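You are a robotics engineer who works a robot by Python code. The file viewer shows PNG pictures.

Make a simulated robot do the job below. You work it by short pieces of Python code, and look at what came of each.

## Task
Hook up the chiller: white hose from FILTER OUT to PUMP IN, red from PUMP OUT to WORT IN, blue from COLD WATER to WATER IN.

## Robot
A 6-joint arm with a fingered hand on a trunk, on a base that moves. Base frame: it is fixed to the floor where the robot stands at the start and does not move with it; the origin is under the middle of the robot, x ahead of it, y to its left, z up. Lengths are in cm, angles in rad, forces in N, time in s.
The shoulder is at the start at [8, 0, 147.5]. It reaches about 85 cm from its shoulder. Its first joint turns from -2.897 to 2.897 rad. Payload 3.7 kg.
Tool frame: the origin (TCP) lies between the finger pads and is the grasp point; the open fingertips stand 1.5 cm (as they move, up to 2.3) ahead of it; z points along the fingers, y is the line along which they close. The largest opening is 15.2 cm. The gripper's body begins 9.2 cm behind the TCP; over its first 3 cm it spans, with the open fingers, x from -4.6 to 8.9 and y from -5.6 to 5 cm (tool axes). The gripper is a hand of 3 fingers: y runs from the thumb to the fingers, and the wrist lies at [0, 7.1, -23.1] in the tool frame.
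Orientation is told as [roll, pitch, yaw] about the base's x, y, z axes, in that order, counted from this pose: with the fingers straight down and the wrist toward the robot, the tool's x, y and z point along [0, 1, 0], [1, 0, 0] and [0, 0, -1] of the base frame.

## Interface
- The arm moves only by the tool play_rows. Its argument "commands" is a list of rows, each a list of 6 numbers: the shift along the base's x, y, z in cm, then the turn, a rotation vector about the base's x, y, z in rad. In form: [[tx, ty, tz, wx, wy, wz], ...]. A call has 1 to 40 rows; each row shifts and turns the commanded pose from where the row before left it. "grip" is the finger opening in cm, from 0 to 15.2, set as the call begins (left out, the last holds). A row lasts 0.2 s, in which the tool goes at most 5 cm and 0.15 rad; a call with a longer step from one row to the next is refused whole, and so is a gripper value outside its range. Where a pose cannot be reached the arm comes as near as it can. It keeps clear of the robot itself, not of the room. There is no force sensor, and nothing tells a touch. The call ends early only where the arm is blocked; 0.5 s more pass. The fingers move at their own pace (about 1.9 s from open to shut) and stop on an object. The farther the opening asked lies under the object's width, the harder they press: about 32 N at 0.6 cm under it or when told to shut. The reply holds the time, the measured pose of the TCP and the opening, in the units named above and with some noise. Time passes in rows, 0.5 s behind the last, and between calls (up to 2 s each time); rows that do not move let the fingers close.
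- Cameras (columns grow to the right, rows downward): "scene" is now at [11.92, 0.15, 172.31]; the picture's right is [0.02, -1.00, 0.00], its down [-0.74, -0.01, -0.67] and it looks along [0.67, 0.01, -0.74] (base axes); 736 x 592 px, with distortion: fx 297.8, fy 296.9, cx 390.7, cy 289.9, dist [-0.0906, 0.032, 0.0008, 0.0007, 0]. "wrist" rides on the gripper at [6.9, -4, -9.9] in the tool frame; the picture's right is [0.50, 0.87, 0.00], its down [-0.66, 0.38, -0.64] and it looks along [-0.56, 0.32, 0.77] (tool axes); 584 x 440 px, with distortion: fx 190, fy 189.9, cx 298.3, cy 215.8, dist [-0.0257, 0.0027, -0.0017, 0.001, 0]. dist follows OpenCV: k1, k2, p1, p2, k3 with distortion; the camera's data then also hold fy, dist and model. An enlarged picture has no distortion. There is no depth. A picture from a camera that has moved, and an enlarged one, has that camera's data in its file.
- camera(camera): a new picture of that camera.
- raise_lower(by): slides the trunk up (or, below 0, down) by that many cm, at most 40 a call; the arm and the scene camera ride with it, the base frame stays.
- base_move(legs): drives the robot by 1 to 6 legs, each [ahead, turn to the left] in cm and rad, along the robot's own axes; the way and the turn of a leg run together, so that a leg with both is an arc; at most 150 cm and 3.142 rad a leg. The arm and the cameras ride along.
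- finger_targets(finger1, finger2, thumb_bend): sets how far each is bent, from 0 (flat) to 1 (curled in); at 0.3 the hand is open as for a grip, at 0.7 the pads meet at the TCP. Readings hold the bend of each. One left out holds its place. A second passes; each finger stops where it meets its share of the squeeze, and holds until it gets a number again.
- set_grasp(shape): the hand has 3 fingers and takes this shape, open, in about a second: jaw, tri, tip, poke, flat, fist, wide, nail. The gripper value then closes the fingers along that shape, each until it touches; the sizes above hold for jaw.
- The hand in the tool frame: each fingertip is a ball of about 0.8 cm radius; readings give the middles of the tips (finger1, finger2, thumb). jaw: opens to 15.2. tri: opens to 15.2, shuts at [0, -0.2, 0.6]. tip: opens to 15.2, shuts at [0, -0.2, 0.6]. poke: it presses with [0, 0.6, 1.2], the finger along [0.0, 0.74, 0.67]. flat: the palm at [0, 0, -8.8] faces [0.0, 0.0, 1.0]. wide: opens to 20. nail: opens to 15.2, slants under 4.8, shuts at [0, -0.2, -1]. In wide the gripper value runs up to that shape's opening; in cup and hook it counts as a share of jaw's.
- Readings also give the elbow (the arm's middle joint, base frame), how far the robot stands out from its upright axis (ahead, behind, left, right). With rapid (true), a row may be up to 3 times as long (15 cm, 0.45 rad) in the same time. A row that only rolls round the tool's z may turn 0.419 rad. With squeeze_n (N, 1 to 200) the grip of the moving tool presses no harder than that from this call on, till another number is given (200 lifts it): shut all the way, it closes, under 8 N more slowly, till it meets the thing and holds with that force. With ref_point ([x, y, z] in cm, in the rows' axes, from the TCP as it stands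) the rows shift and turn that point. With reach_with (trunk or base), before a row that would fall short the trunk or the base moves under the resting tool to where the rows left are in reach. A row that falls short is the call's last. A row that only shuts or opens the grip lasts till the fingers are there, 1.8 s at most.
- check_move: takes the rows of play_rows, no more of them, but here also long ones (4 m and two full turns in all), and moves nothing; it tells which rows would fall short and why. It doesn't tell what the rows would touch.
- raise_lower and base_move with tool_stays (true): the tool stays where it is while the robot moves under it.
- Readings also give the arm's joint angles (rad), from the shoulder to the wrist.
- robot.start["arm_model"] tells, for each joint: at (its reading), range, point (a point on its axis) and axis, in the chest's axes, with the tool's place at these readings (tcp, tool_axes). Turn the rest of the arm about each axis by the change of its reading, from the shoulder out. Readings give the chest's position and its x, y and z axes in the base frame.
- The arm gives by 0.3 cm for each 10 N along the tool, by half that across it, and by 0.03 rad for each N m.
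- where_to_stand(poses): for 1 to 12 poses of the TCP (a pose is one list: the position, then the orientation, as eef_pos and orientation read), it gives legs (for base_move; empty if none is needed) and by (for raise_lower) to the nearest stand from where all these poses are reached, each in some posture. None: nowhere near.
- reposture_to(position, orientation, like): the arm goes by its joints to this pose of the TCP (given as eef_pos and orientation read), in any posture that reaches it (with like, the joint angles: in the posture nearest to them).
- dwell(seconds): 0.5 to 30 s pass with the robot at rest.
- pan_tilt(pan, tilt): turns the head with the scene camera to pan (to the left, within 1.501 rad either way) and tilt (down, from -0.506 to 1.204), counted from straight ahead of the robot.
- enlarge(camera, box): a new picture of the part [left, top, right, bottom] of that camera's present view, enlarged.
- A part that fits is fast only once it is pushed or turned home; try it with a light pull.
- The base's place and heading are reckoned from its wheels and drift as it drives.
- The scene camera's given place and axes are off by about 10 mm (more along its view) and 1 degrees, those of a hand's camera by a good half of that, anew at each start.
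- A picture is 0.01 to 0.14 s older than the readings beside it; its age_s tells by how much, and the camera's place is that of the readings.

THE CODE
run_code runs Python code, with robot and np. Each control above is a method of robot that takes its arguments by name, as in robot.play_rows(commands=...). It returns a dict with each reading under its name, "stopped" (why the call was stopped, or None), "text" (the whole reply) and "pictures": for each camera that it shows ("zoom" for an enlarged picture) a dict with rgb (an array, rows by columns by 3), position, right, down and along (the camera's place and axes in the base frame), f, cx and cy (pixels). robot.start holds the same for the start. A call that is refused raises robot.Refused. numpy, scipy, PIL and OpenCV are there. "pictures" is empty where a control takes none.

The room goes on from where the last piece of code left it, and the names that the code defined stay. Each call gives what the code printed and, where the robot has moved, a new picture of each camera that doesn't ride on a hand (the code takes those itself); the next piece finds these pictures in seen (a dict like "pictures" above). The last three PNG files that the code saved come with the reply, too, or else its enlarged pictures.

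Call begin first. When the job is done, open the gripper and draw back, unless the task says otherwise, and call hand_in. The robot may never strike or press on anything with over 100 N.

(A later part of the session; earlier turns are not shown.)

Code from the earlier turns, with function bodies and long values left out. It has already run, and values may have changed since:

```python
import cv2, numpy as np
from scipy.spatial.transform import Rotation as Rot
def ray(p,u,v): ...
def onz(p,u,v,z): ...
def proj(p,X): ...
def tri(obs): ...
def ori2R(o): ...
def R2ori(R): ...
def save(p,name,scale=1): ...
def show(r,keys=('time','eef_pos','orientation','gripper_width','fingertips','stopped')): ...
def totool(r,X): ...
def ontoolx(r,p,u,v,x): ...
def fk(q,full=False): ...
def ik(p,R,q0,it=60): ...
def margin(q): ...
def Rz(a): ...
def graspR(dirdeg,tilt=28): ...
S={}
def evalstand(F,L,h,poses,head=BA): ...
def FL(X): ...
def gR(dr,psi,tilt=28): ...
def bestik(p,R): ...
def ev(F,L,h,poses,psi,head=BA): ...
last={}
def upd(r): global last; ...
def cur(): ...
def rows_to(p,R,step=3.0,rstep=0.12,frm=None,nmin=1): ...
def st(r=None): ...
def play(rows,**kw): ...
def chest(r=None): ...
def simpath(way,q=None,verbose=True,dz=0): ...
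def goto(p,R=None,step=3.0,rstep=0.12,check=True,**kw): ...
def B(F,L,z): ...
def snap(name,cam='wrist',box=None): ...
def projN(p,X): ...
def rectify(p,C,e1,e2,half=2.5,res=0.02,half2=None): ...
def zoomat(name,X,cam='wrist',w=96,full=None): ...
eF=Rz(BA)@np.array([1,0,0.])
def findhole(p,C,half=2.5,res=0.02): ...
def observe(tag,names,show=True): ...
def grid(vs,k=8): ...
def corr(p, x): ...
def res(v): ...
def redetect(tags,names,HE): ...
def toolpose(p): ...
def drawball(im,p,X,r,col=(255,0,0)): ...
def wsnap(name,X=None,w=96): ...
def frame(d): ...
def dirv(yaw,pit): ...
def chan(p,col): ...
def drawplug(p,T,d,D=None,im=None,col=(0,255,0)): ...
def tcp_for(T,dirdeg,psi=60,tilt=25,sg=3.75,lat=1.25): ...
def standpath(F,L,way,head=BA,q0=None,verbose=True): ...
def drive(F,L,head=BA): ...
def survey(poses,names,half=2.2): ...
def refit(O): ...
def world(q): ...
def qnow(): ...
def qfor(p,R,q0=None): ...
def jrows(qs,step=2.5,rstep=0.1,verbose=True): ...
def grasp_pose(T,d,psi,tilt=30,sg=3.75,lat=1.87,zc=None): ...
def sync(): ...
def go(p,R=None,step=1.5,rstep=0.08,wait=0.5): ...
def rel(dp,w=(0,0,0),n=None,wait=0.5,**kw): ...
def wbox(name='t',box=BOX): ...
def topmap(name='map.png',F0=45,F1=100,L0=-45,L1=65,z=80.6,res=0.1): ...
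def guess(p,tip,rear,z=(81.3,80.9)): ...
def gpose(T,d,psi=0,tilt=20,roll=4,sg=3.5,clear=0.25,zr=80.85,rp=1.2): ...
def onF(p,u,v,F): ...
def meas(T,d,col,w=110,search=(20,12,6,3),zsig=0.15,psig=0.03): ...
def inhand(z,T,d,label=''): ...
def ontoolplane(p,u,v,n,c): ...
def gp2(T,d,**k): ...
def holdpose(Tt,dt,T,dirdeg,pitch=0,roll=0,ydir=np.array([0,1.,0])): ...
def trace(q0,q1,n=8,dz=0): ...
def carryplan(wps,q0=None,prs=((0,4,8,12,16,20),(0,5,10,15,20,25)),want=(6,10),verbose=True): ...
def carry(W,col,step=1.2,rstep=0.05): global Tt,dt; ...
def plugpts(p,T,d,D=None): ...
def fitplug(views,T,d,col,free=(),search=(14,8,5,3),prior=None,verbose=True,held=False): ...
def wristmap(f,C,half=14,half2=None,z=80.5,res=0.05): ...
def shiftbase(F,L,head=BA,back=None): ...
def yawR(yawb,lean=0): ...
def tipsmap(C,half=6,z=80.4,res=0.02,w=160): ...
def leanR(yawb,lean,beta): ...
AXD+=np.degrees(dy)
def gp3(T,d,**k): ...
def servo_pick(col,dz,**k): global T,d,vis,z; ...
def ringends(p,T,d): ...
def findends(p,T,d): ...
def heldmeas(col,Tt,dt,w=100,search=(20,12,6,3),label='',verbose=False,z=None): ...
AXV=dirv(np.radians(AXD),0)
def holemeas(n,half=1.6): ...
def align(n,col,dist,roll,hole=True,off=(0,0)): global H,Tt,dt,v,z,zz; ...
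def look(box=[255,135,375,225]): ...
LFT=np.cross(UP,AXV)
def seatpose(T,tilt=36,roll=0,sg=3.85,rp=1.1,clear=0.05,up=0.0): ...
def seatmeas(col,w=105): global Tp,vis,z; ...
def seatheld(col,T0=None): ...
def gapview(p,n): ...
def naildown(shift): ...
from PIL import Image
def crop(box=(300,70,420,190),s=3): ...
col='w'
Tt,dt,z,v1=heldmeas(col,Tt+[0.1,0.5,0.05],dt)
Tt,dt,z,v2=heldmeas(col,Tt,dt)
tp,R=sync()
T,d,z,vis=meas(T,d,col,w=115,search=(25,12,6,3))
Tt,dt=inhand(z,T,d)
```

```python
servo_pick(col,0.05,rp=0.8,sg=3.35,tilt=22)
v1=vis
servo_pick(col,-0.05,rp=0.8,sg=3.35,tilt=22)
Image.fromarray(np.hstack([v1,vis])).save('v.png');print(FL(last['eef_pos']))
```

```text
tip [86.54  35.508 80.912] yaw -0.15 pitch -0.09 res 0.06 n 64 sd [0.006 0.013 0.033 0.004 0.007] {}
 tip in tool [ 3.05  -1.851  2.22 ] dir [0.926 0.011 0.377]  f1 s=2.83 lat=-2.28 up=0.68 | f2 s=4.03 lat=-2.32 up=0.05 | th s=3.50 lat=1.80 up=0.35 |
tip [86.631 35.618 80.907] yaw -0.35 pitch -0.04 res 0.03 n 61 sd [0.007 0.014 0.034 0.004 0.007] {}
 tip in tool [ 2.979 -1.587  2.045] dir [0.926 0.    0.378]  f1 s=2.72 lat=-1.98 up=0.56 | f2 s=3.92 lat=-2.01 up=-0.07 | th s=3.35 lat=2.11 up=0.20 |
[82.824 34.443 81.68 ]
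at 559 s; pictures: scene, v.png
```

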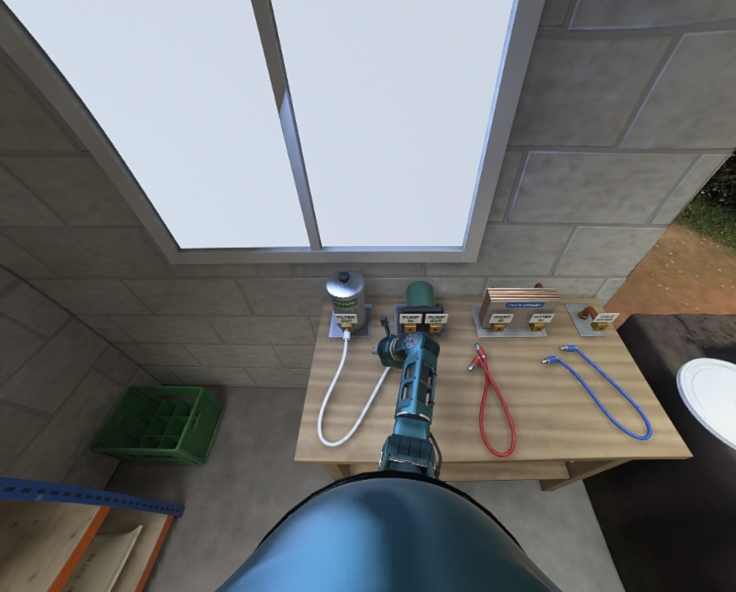

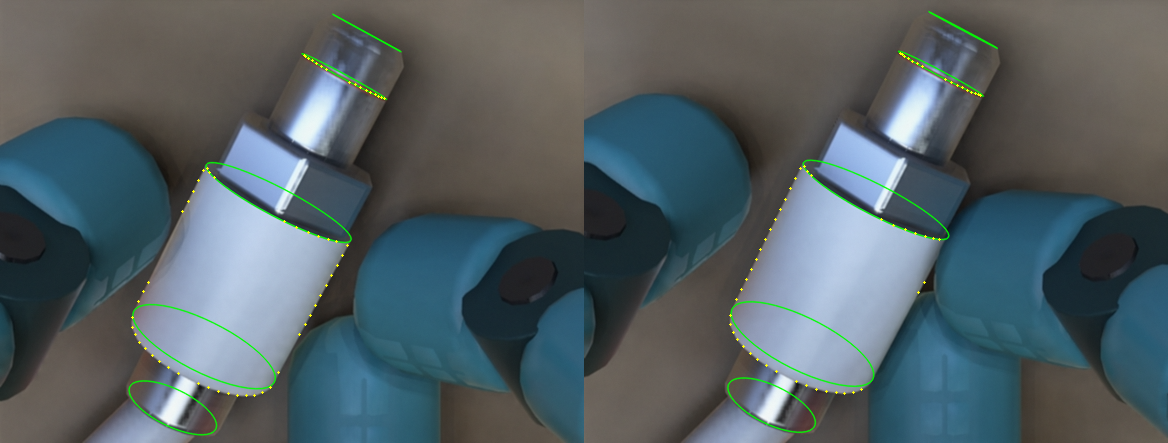

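```python
Tt,dt=inhand(z,T,d)
upd(robot.finger_targets(thumb_bend=0.66));print(last['fingertips'])
Tt,dt,z,v1=heldmeas(col,Tt+[0.1,0.5,0.05],dt)
rel([0,0,1.2])
Tt,dt,z,v2=heldmeas(col,Tt,dt)
Image.fromarray(np.hstack([v1,v2])).save('v.png')
```

```text
tip in tool [ 2.979 -1.587  2.045] dir [0.926 0.    0.378]  f1 s=2.72 lat=-1.98 up=0.56 | f2 s=3.92 lat=-2.01 up=-0.07 | th s=3.35 lat=2.11 up=0.20 |
[[0.81, 0.5, 0.67], [-0.79, 0.45, 0.69], [-0.04, -2.6, 1.09]]
 tip in tool [ 3.023 -1.039  2.237] dir [0.93  0.054 0.365]  f1 s=2.55 lat=-1.69 up=0.61 | f2 s=4.03 lat=-1.71 up=0.01 | th s=3.35 lat=1.38 up=-0.02 |
 tip in tool [ 3.029 -1.047  2.218] dir [0.933 0.048 0.356]  f1 s=2.55 lat=-1.68 up=0.63 | f2 s=4.04 lat=-1.69 up=0.04 | th s=3.34 lat=1.40 up=-0.02 |
at 561 s; pictures: scene, v.png
```

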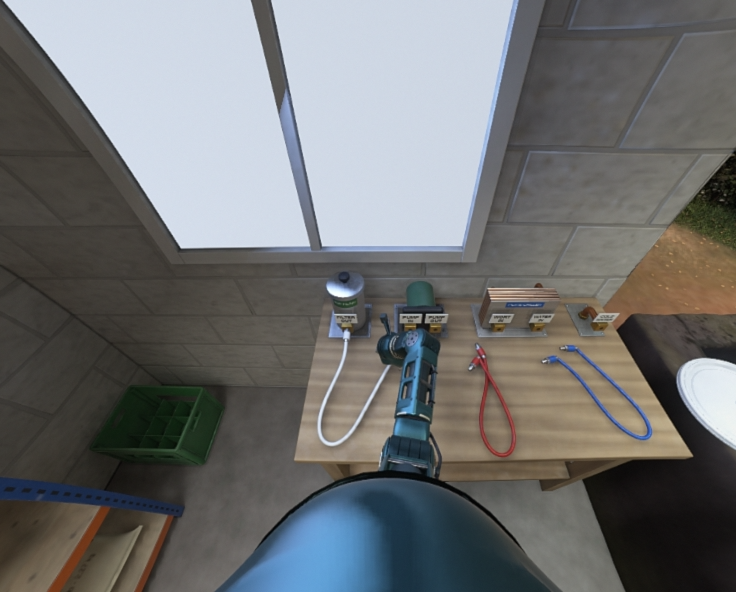

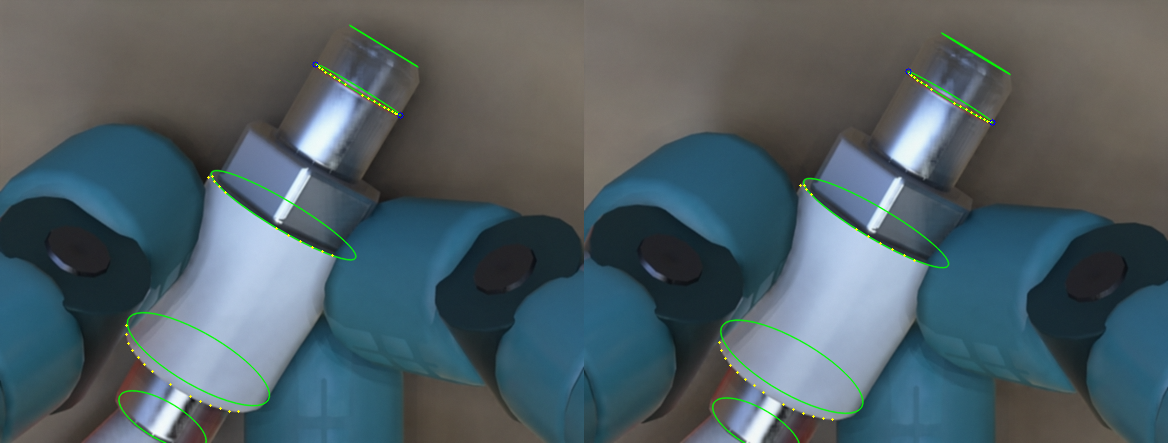

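```python
tp,R=sync()
n='PI'
W=[(tp+[0,0,2.5]-1.0*eF,R),holdpose(Tt,dt,S[n]-5.5*AXV+2.5*LFT,AXD-5,0,4),holdpose(Tt,dt,S[n]-5.5*AXV,AXD,0,8)]
simpath(W)
carry(W,col)
r=robot.camera(camera='wrist'); save(r['pictures']['wrist'],'w0.png',2)
```

```text
[74.1 49.  85.3] [ 0.179  0.31   0.     1.388  0.724 -1.361  1.415] minmargin 0.65 sing 1.36 True
   [74.  46.2 86.4] [ 0.232  0.357  0.     1.388  0.684 -1.552  1.291] minmargin 0.46 sing 1.46 True
   [74.6 43.5 86.5] [ 0.273  0.391  0.     1.351  0.637 -1.622  1.172] minmargin 0.38 sing 1.62 True
 tip in tool [ 3.031 -1.046  2.214] dir [0.934 0.048 0.354]  f1 s=2.55 lat=-1.68 up=0.63 | f2 s=4.04 lat=-1.69 up=0.05 | th s=3.34 lat=1.40 up=-0.02 |
 tip in tool [ 3.031 -1.044  2.211] dir [0.935 0.047 0.352]  f1 s=2.55 lat=-1.62 up=0.77 | f2 s=4.04 lat=-1.68 up=0.19 | th s=3.34 lat=1.39 up=-0.13 |
 tip in tool [ 3.032 -1.041  2.208] dir [0.935 0.048 0.352]  f1 s=2.54 lat=-1.56 up=0.88 | f2 s=4.04 lat=-1.66 up=0.30 | th s=3.34 lat=1.38 up=-0.23 |
at 565 s; pictures: scene, v.png, w0.png
```

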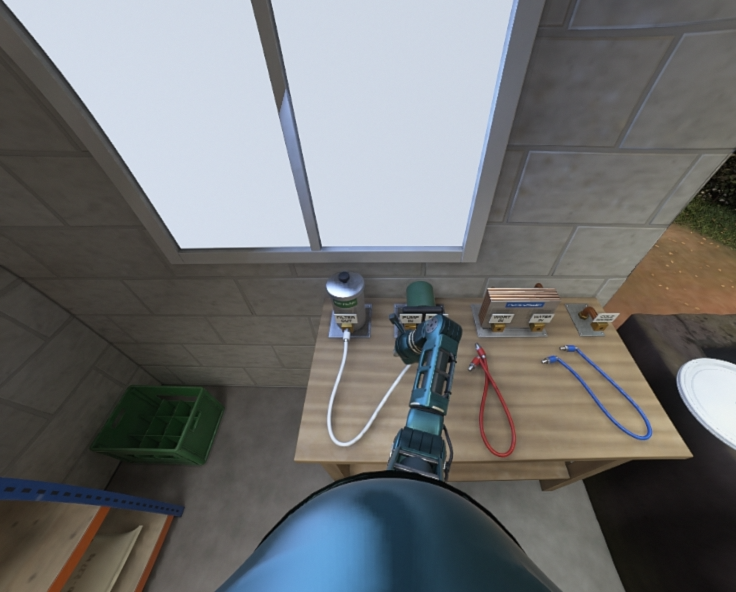

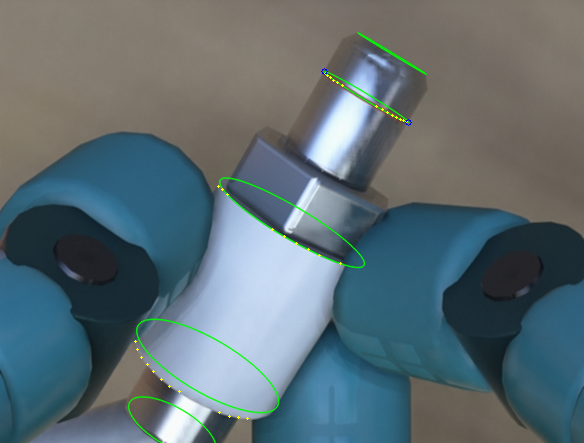

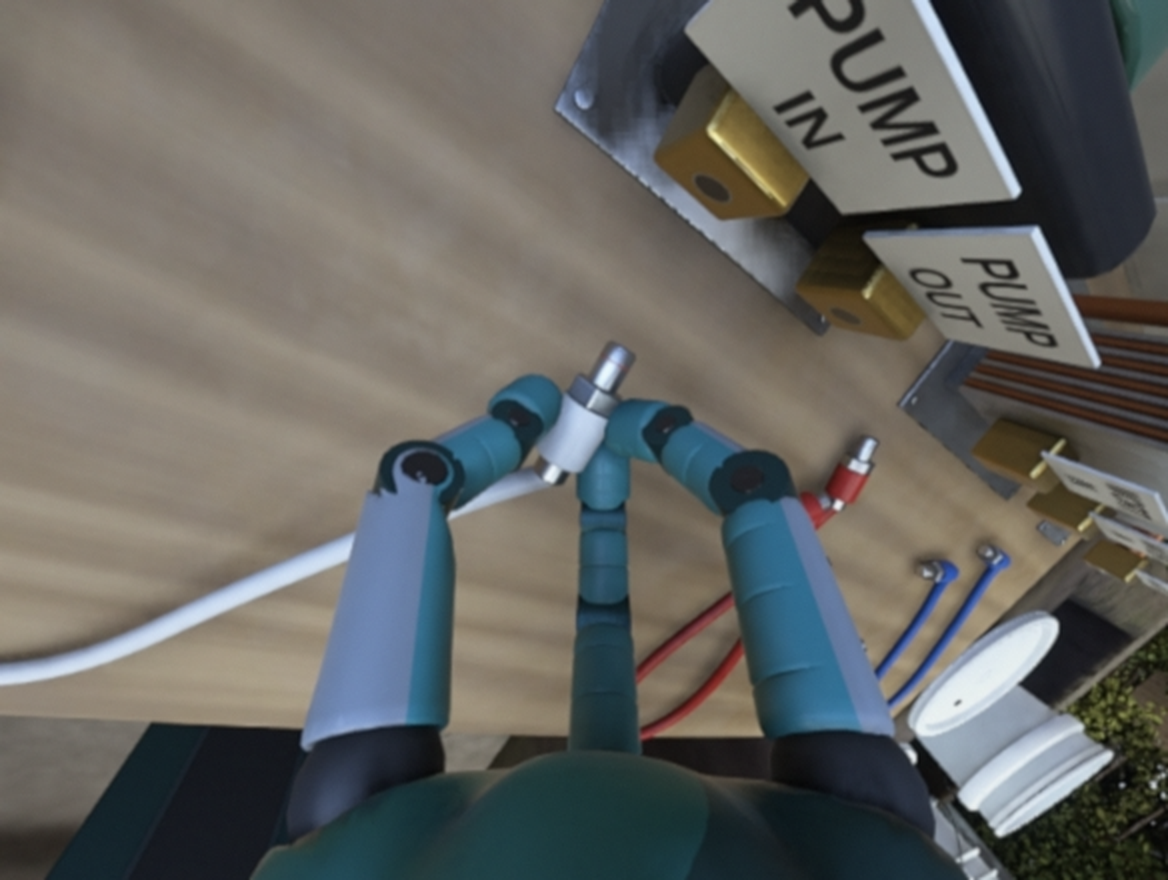

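```python
hv1=align(n,col,4.0,8)
hv2=align(n,col,3.0,8)
Image.fromarray(np.hstack([hv1,hv2])).save('v.png')
```

```text
tip [84.827 30.299 85.383] yaw 10.53 pitch -0.03 res 0.08 n 55 sd [0.005 0.018 0.03  0.004 0.006] {}
 tip in tool [ 3.032 -1.042  2.208] dir [0.935 0.048 0.352]  f1 s=2.55 lat=-1.56 up=0.88 | f2 s=4.04 lat=-1.66 up=0.30 | th s=3.34 lat=1.38 up=-0.23 |
hole R 0.711 e 0.002 plane [90.352 30.556 85.597] size [90.417 30.49  85.446] z [90.455 30.451 85.358]
hole - tip: along 5.61 left 0.15 up 0.02
tip [86.167 30.355 85.516] yaw 11.01 pitch -0.3 res 0.22 n 52 sd [0.005 0.019 0.035 0.005 0.007] {}
 tip in tool [ 3.031 -1.039  2.21 ] dir [0.935 0.048 0.352]  f1 s=2.54 lat=-1.56 up=0.88 | f2 s=4.04 lat=-1.66 up=0.31 | th s=3.34 lat=1.38 up=-0.23 |
hole R 0.745 e 0.005 plane [90.352 30.215 85.136] size [90.218 30.413 85.576] z [90.284 30.315 85.358]
hole - tip: along 4.08 left -0.01 up -0.05
at 568 s; pictures: scene, v.png
```

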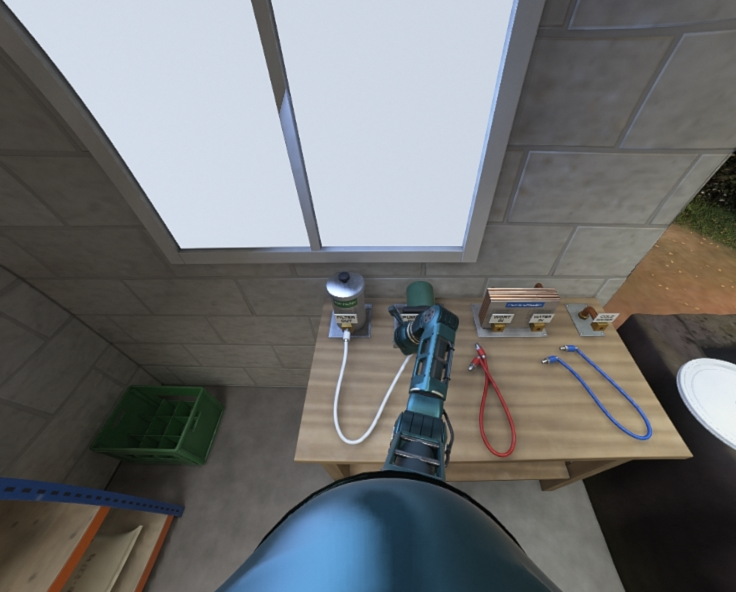

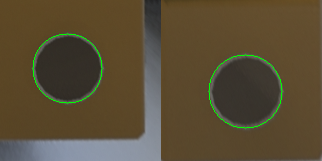

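```python
def tile(qs,name='c.png'):
    ims=[q['rgb'] if isinstance(q,dict) else q for q in qs]
    h=min(i.shape[0] for i in ims);Image.fromarray(np.hstack([i[:h] for i in ims])).save(name)
hv=align(n,col,2.7,8)
rel(2.4*AXV)
q0=look()
rel(0.5*AXV);q1=look()
rel(0.4*AXV);q2=look()
tile([q0,q1,q2])
```

```text
tip [87.658 30.567 85.43 ] yaw 10.59 pitch 0.37 res 0.09 n 54 sd [0.005 0.017 0.031 0.005 0.006] {}
 tip in tool [ 3.032 -1.041  2.205] dir [0.935 0.047 0.351]  f1 s=2.55 lat=-1.55 up=0.89 | f2 s=4.04 lat=-1.65 up=0.32 | th s=3.34 lat=1.38 up=-0.24 |
hole R 0.694 e 0.006 plane [90.352 30.909 85.927] size [90.446 30.707 85.483] z [90.473 30.65  85.358]
hole - tip: along 2.80 left 0.10 up -0.01
tip [90.051 30.567 85.504] eef [86.52  29.527 86.69 ] [[0.81, 0.5, 0.67], [-0.79, 0.45, 0.69], [-0.04, -2.6, 1.09]] None
tip [90.51  30.616 85.484] eef [86.984 29.401 86.55 ] [[0.81, 0.5, 0.67], [-0.96, 0.46, 0.7], [-0.04, -2.6, 1.09]] None
tip [90.771 30.368 85.365] eef [87.324 29.368 86.57 ] [[0.81, 0.5, 0.67], [-0.96, 0.46, 0.7], [-0.05, -2.55, 1.07]] None
at 573 s; pictures: scene, c.png
```

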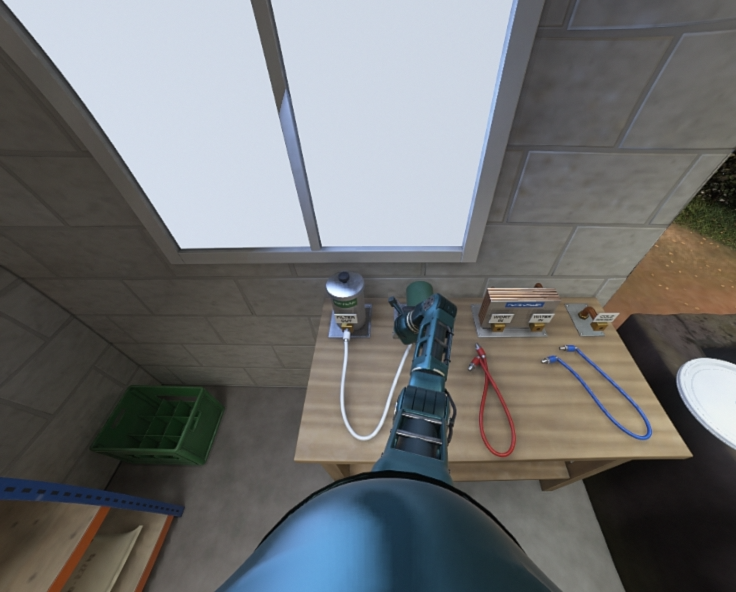

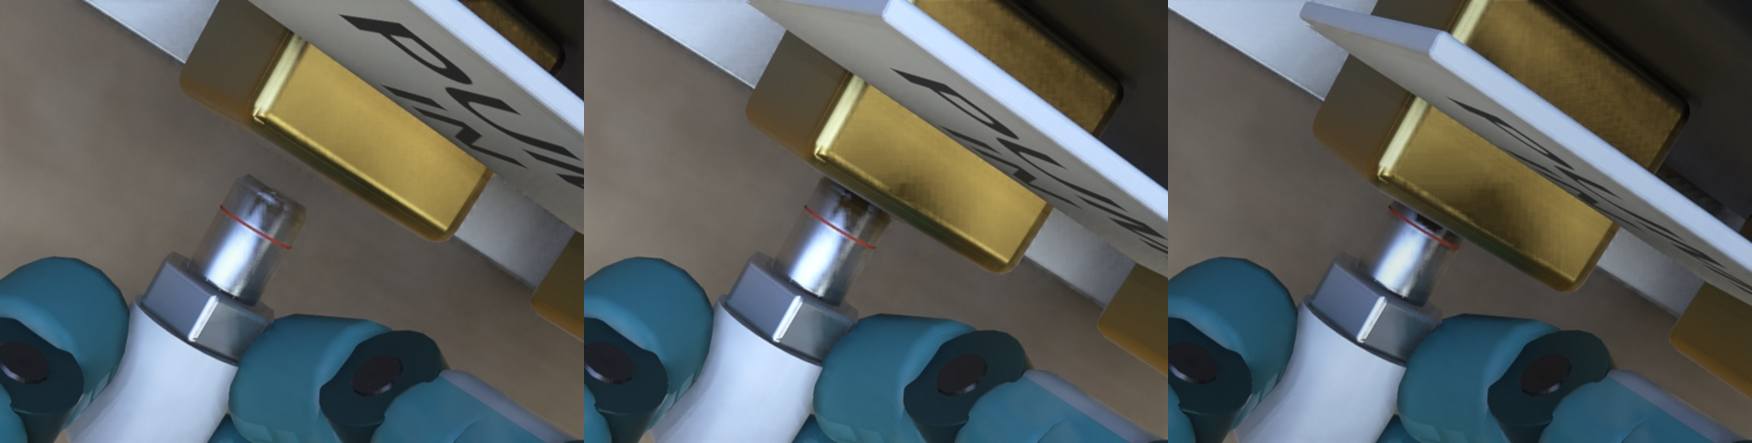

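```python
qs=[]
for s_ in (0.4,0.35,0.3):
    rel(s_*AXV);qs.append(look())
tile(qs)
```

```text
tip [90.953 30.399 85.344] eef [87.58  29.321 86.53 ] [[0.81, 0.5, 0.67], [-0.96, 0.46, 0.7], [-0.05, -2.55, 1.07]] None
tip [91.448 30.441 85.412] eef [87.89  29.406 86.43 ] [[0.81, 0.5, 0.67], [-0.96, 0.46, 0.7], [-0.05, -2.55, 1.07]] None
tip [91.578 30.435 85.297] eef [88.126 29.362 86.48 ] [[0.77, 0.48, 0.61], [-0.93, 0.53, 0.67], [0.04, -2.63, 0.87]] None
at 576 s; pictures: scene, c.png
```

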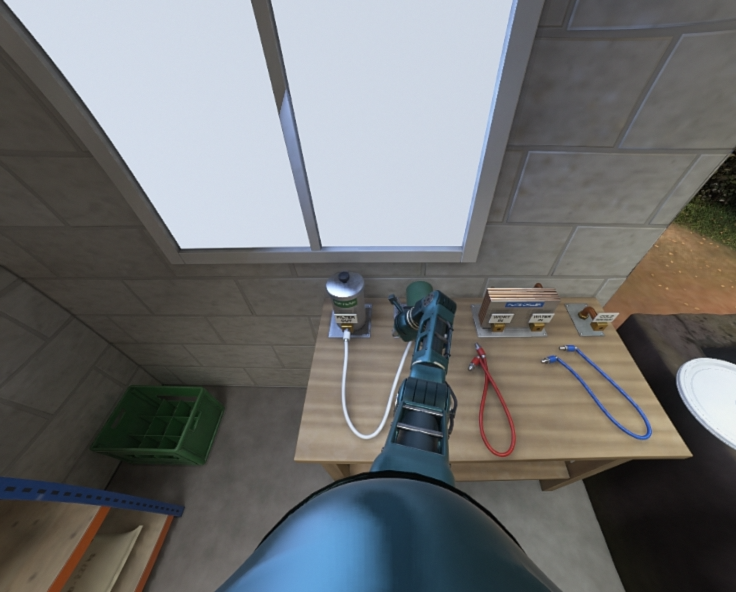

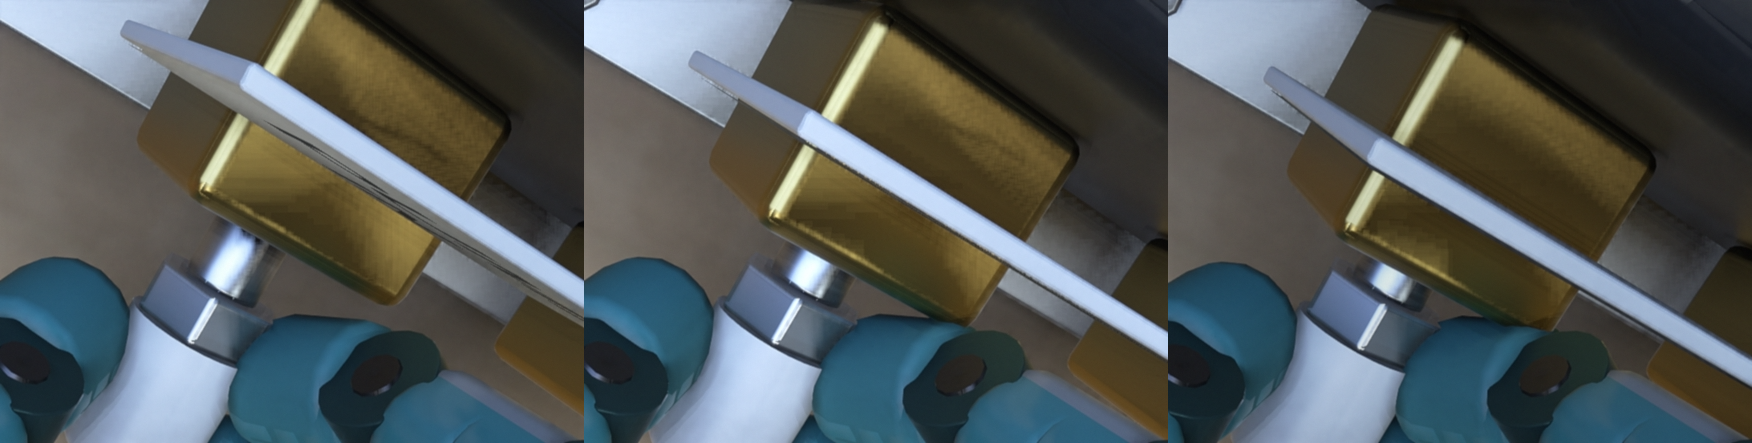

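```python
qs=[qs[-1]]
rel(0.25*AXV);qs.append(look())
tile(qs)
```

```text
tip [91.656 30.39  85.212] eef [88.16  29.213 86.35 ] [[0.77, 0.48, 0.61], [-0.93, 0.53, 0.67], [0.04, -2.63, 0.87]] None
at 577 s; pictures: scene, c.png
```

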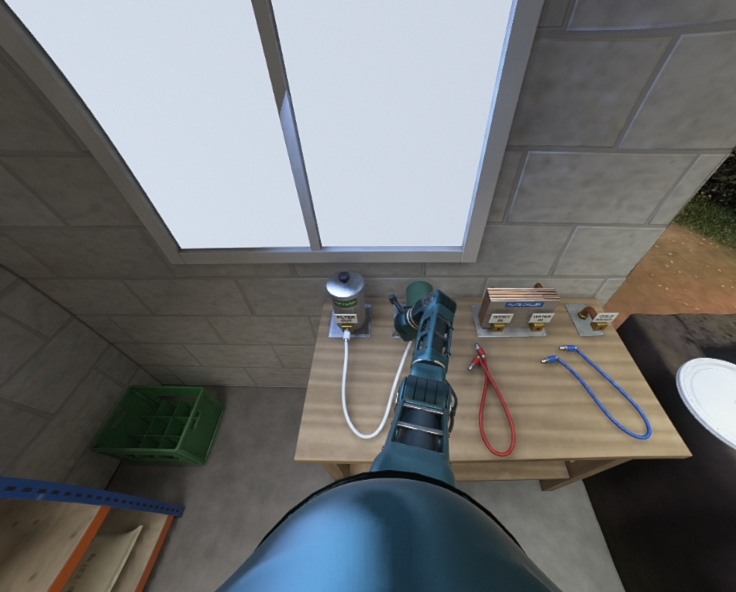

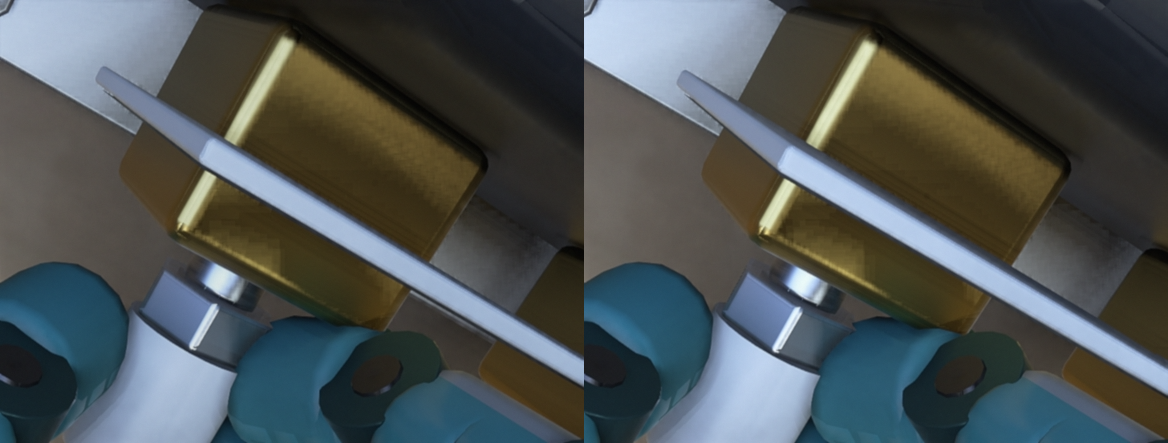

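```python
qs=[]
rel(-0.65*AXV);qs.append(look())
rel(-0.25*AXV);qs.append(look())
rel(-0.2*AXV);qs.append(look())
tile(qs)
```

```text
tip [91.573 30.422 85.245] eef [87.986 29.429 86.4  ] [[0.77, 0.48, 0.61], [-0.93, 0.53, 0.67], [0.04, -2.63, 0.87]] None
tip [91.579 30.546 85.387] eef [87.951 29.456 86.44 ] [[0.77, 0.48, 0.61], [-0.93, 0.53, 0.67], [0.04, -2.63, 0.87]] None
tip [91.506 30.44  85.384] eef [88.003 29.466 86.47 ] [[0.87, 0.5, 0.63], [-0.93, 0.53, 0.67], [0.04, -2.63, 0.87]] None
at 580 s; pictures: scene, c.png
```

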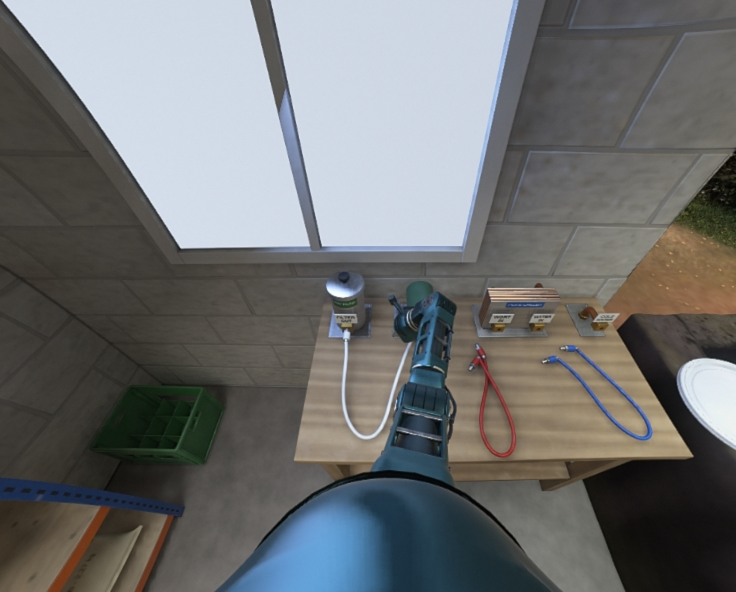

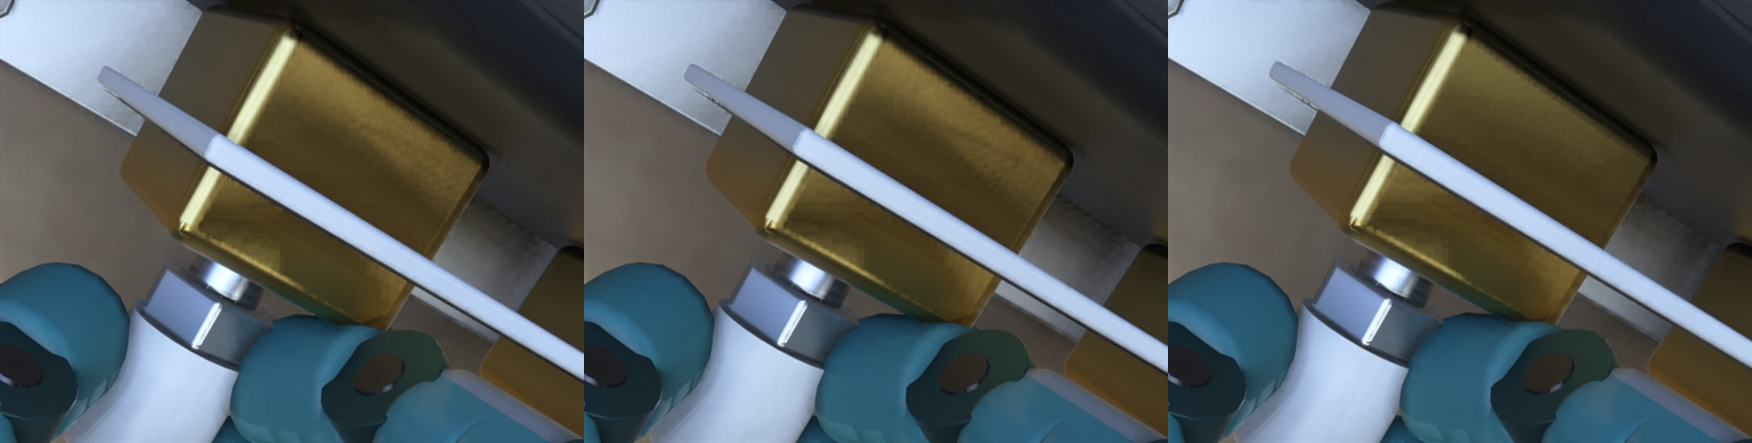

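```python
qs=[]
rel(0.95*AXV);qs.append(look())
rel(-0.5*AXV);qs.append(look())
upd(robot.finger_targets(thumb_bend=0.52))
rel(-0.45*LFT-0.3*AXV);qs.append(look())
tile(qs)
Tp=S['PI']+1.15*AXV+0.1*LFT
ps,Rs=seatpose(Tp,roll=4,clear=0.3,rp=0.8,sg=3.75)
tp,R=sync();print(FL(ps-tp),np.degrees(Rot.from_matrix(Rs@R.T).as_rotvec()))
```

```text
tip [91.582 30.402 85.313] eef [88.043 29.459 86.53 ] [[0.88, 0.51, 0.56], [-0.93, 0.53, 0.67], [0.04, -2.63, 0.87]] None
tip [91.524 30.405 85.378] eef [88.005 29.476 86.55 ] [[1.0, 0.5, 0.64], [-0.93, 0.53, 0.67], [0.04, -2.51, 0.83]] None
tip [91.331 30.064 85.482] eef [87.954 28.926 86.59 ] [[0.69, 0.42, 0.49], [-0.57, 0.4, 0.64], [-0.01, -4.29, 0.69]] None
[-0.382 -0.294 -0.652] [  7.041 -14.496  -1.182]
at 585 s; pictures: scene, c.png
```

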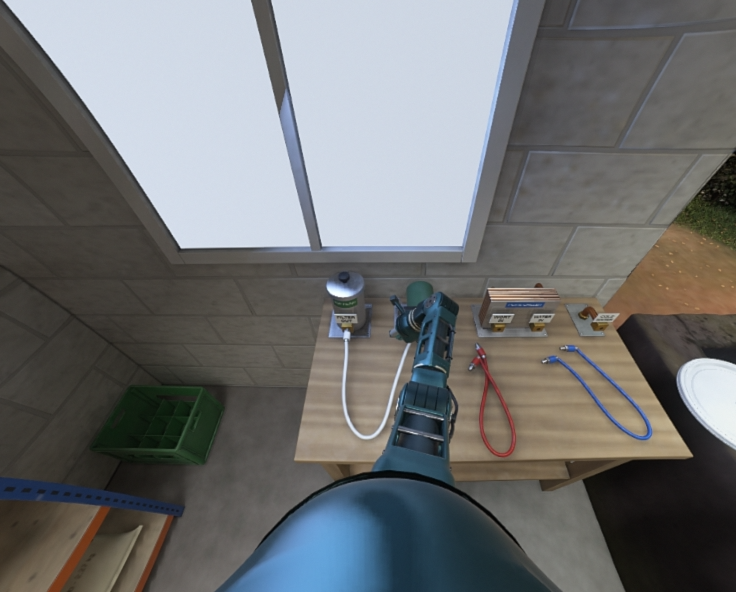

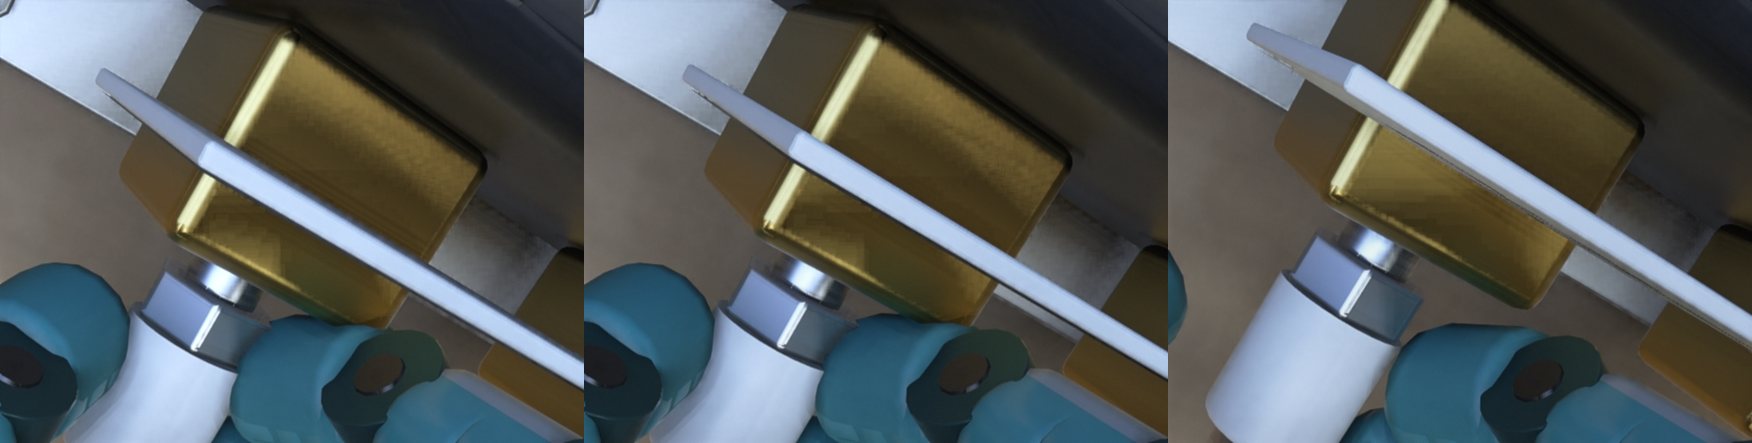

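```python
go(ps,Rs,step=0.5,rstep=0.04)
seatmeas(col);print(FL(Tp-S['PI']))
v1=vis
ps,Rs=seatpose(Tp,roll=4,clear=0.05,rp=0.8,sg=3.75);tp,R=z['tool']
rel(ps-tp)
seatmeas(col);print(FL(Tp-S['PI']))
tile([v1,vis])
```

```text
at [87.358 28.812 86.026] err [-0.036  0.125  0.046] [ 0.107  0.104 -0.085] None
tip [91.521 30.562 85.429] yaw 8.67 pitch -0.5 res 0.25 n 59 sd [0.006 0.019 0.048 0.005 0.01 ] {}
 tip in tool [ 3.095 -1.775  2.83 ] dir [ 0.81  -0.001  0.586]  f1 s=3.32 lat=-2.15 up=0.63 | f2 s=4.26 lat=-2.19 up=-0.23 | th s=3.77 lat=2.51 up=-0.26 |
[1.169 0.252 0.071]
tip [91.556 30.443 85.451] yaw 8.75 pitch -0.05 res 0.22 n 45 sd [0.004 0.016 0.03  0.004 0.004] {}
 tip in tool [ 3.104 -1.515  2.771] dir [ 0.81  -0.001  0.587]  f1 s=3.29 lat=-1.90 up=0.56 | f2 s=4.23 lat=-1.94 up=-0.30 | th s=3.74 lat=2.76 up=-0.33 |
[1.204 0.134 0.092]
at 588 s; pictures: scene, c.png
```

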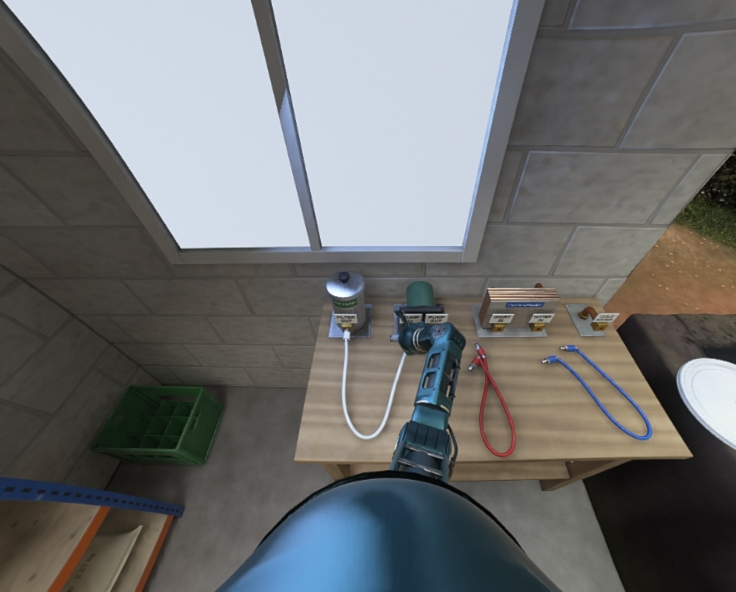

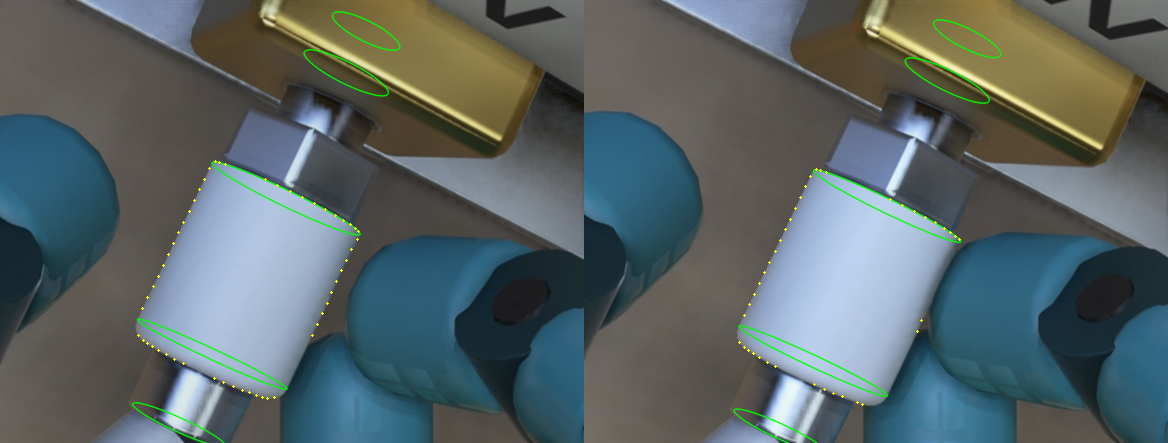

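```python
Tt,dt=inhand(z,Tp,AXV)
rel(0.35*LFT+0.15*AXV)
upd(robot.finger_targets(thumb_bend=0.66))
bx=[265,140,365,215]
qs=[look(bx)]
rel(0.45*AXV);qs.append(look(bx))
rel(0.3*AXV);qs.append(look(bx))
tile(qs)
```

```text
tip in tool [ 3.104 -1.515  2.771] dir [ 0.81  -0.001  0.587]  f1 s=3.29 lat=-1.90 up=0.56 | f2 s=4.23 lat=-1.94 up=-0.30 | th s=3.74 lat=2.76 up=-0.33 |
tip [91.661 30.948 85.438] eef [87.554 29.346 85.83 ] [[0.89, 0.48, 0.68], [-0.74, 0.47, 0.58], [-0.04, -2.41, 0.99]] None
tip [91.716 30.952 85.291] eef [87.56  29.324 85.9  ] [[0.89, 0.48, 0.68], [-0.73, 0.57, 0.65], [-0.04, -2.41, 0.99]] None
tip [91.765 30.704 85.325] eef [87.774 29.437 85.88 ] [[0.79, 0.57, 0.5], [-0.8, 0.53, 0.6], [0.04, -2.58, 0.9]] None
at 593 s; pictures: scene, c.png
```

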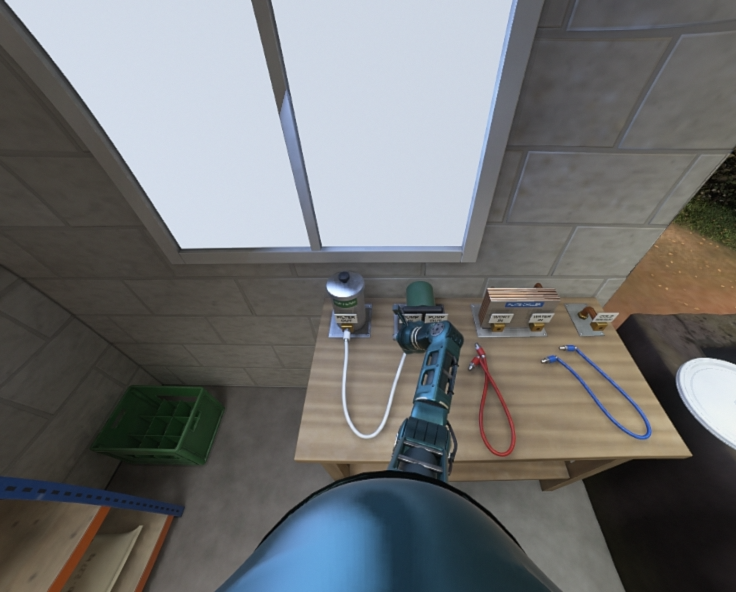

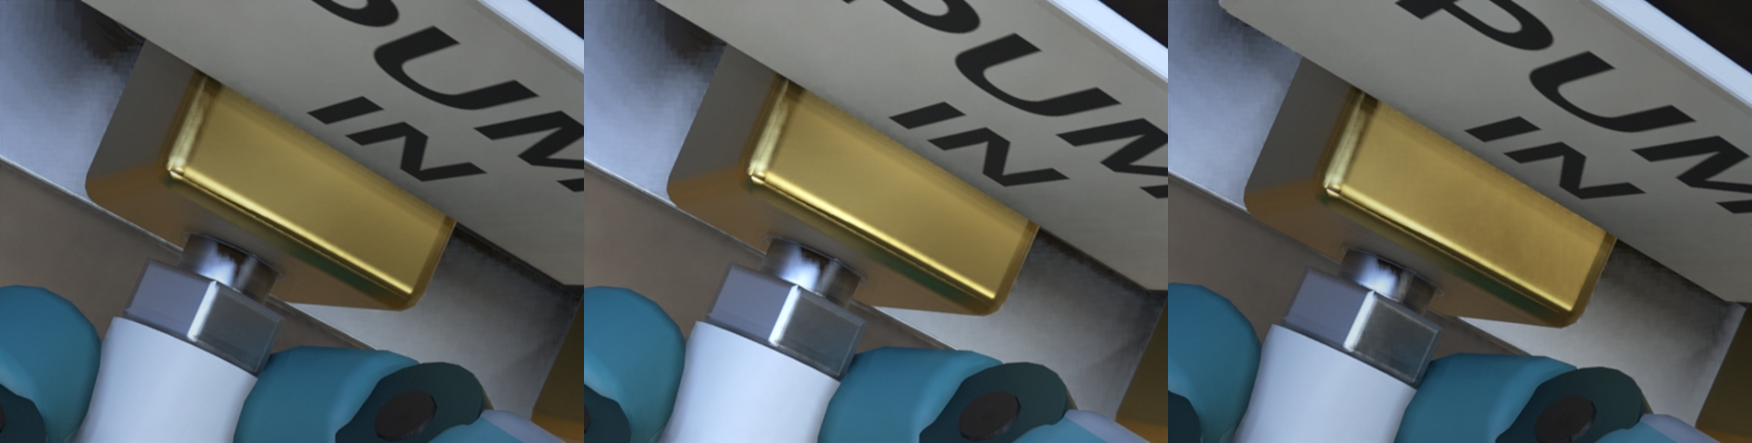

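```python
qs=[qs[-1]]
rel(0.25*AXV);qs.append(look(bx))
rel(-0.75*AXV);qs.append(look(bx))
tile(qs)
```

```text
tip [91.877 30.985 85.334] eef [87.841 29.303 85.73 ] [[0.79, 0.57, 0.5], [-0.79, 0.45, 0.66], [-0.01, -2.52, 0.77]] None
tip [91.849 30.915 85.362] eef [87.725 29.284 86.08 ] [[0.94, 0.48, 0.66], [-0.79, 0.45, 0.66], [-0.01, -2.52, 0.77]] None
at 595 s; pictures: scene, c.png
```

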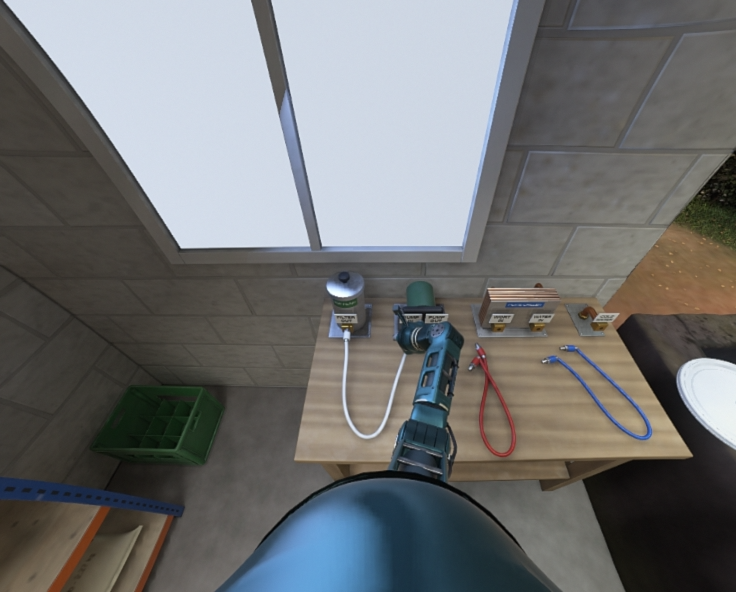

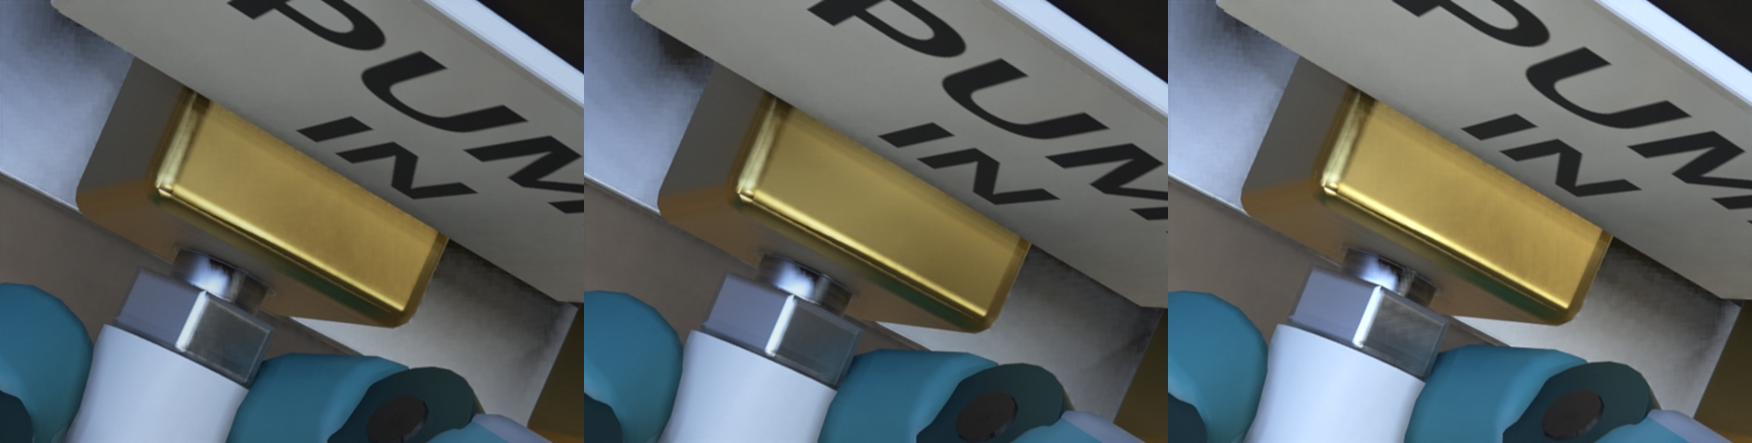

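```python
rel(-0.15*AXV)
upd(robot.finger_targets(thumb_bend=0.52))
rel(-0.55*LFT-0.2*AXV)
seatmeas(col);print(FL(Tp-S['PI']));save(vis,'v.png')
rel(-2.0*AXV+[0,0,3.0])
tp,R=sync()
go(tp+[0,0,6]-5*eF,R)
r=robot.camera(camera='wrist'); save(r['pictures']['wrist'],'w0.png',2)
```

```text
tip [91.635 30.464 85.305] yaw 9.04 pitch -0.0 res 0.27 n 47 sd [0.004 0.019 0.034 0.005 0.003] {}
 tip in tool [ 3.111 -1.698  2.848] dir [ 0.81  -0.001  0.587]  f1 s=3.24 lat=-1.96 up=0.55 | f2 s=4.31 lat=-2.07 up=-0.23 | th s=3.87 lat=2.65 up=-0.20 |
[ 1.282  0.155 -0.053]
at [80.57  28.992 94.877] err [0.145 0.288 0.065] [-0.06  -0.008  0.   ] None
at 603 s; pictures: scene, v.png, w0.png
```

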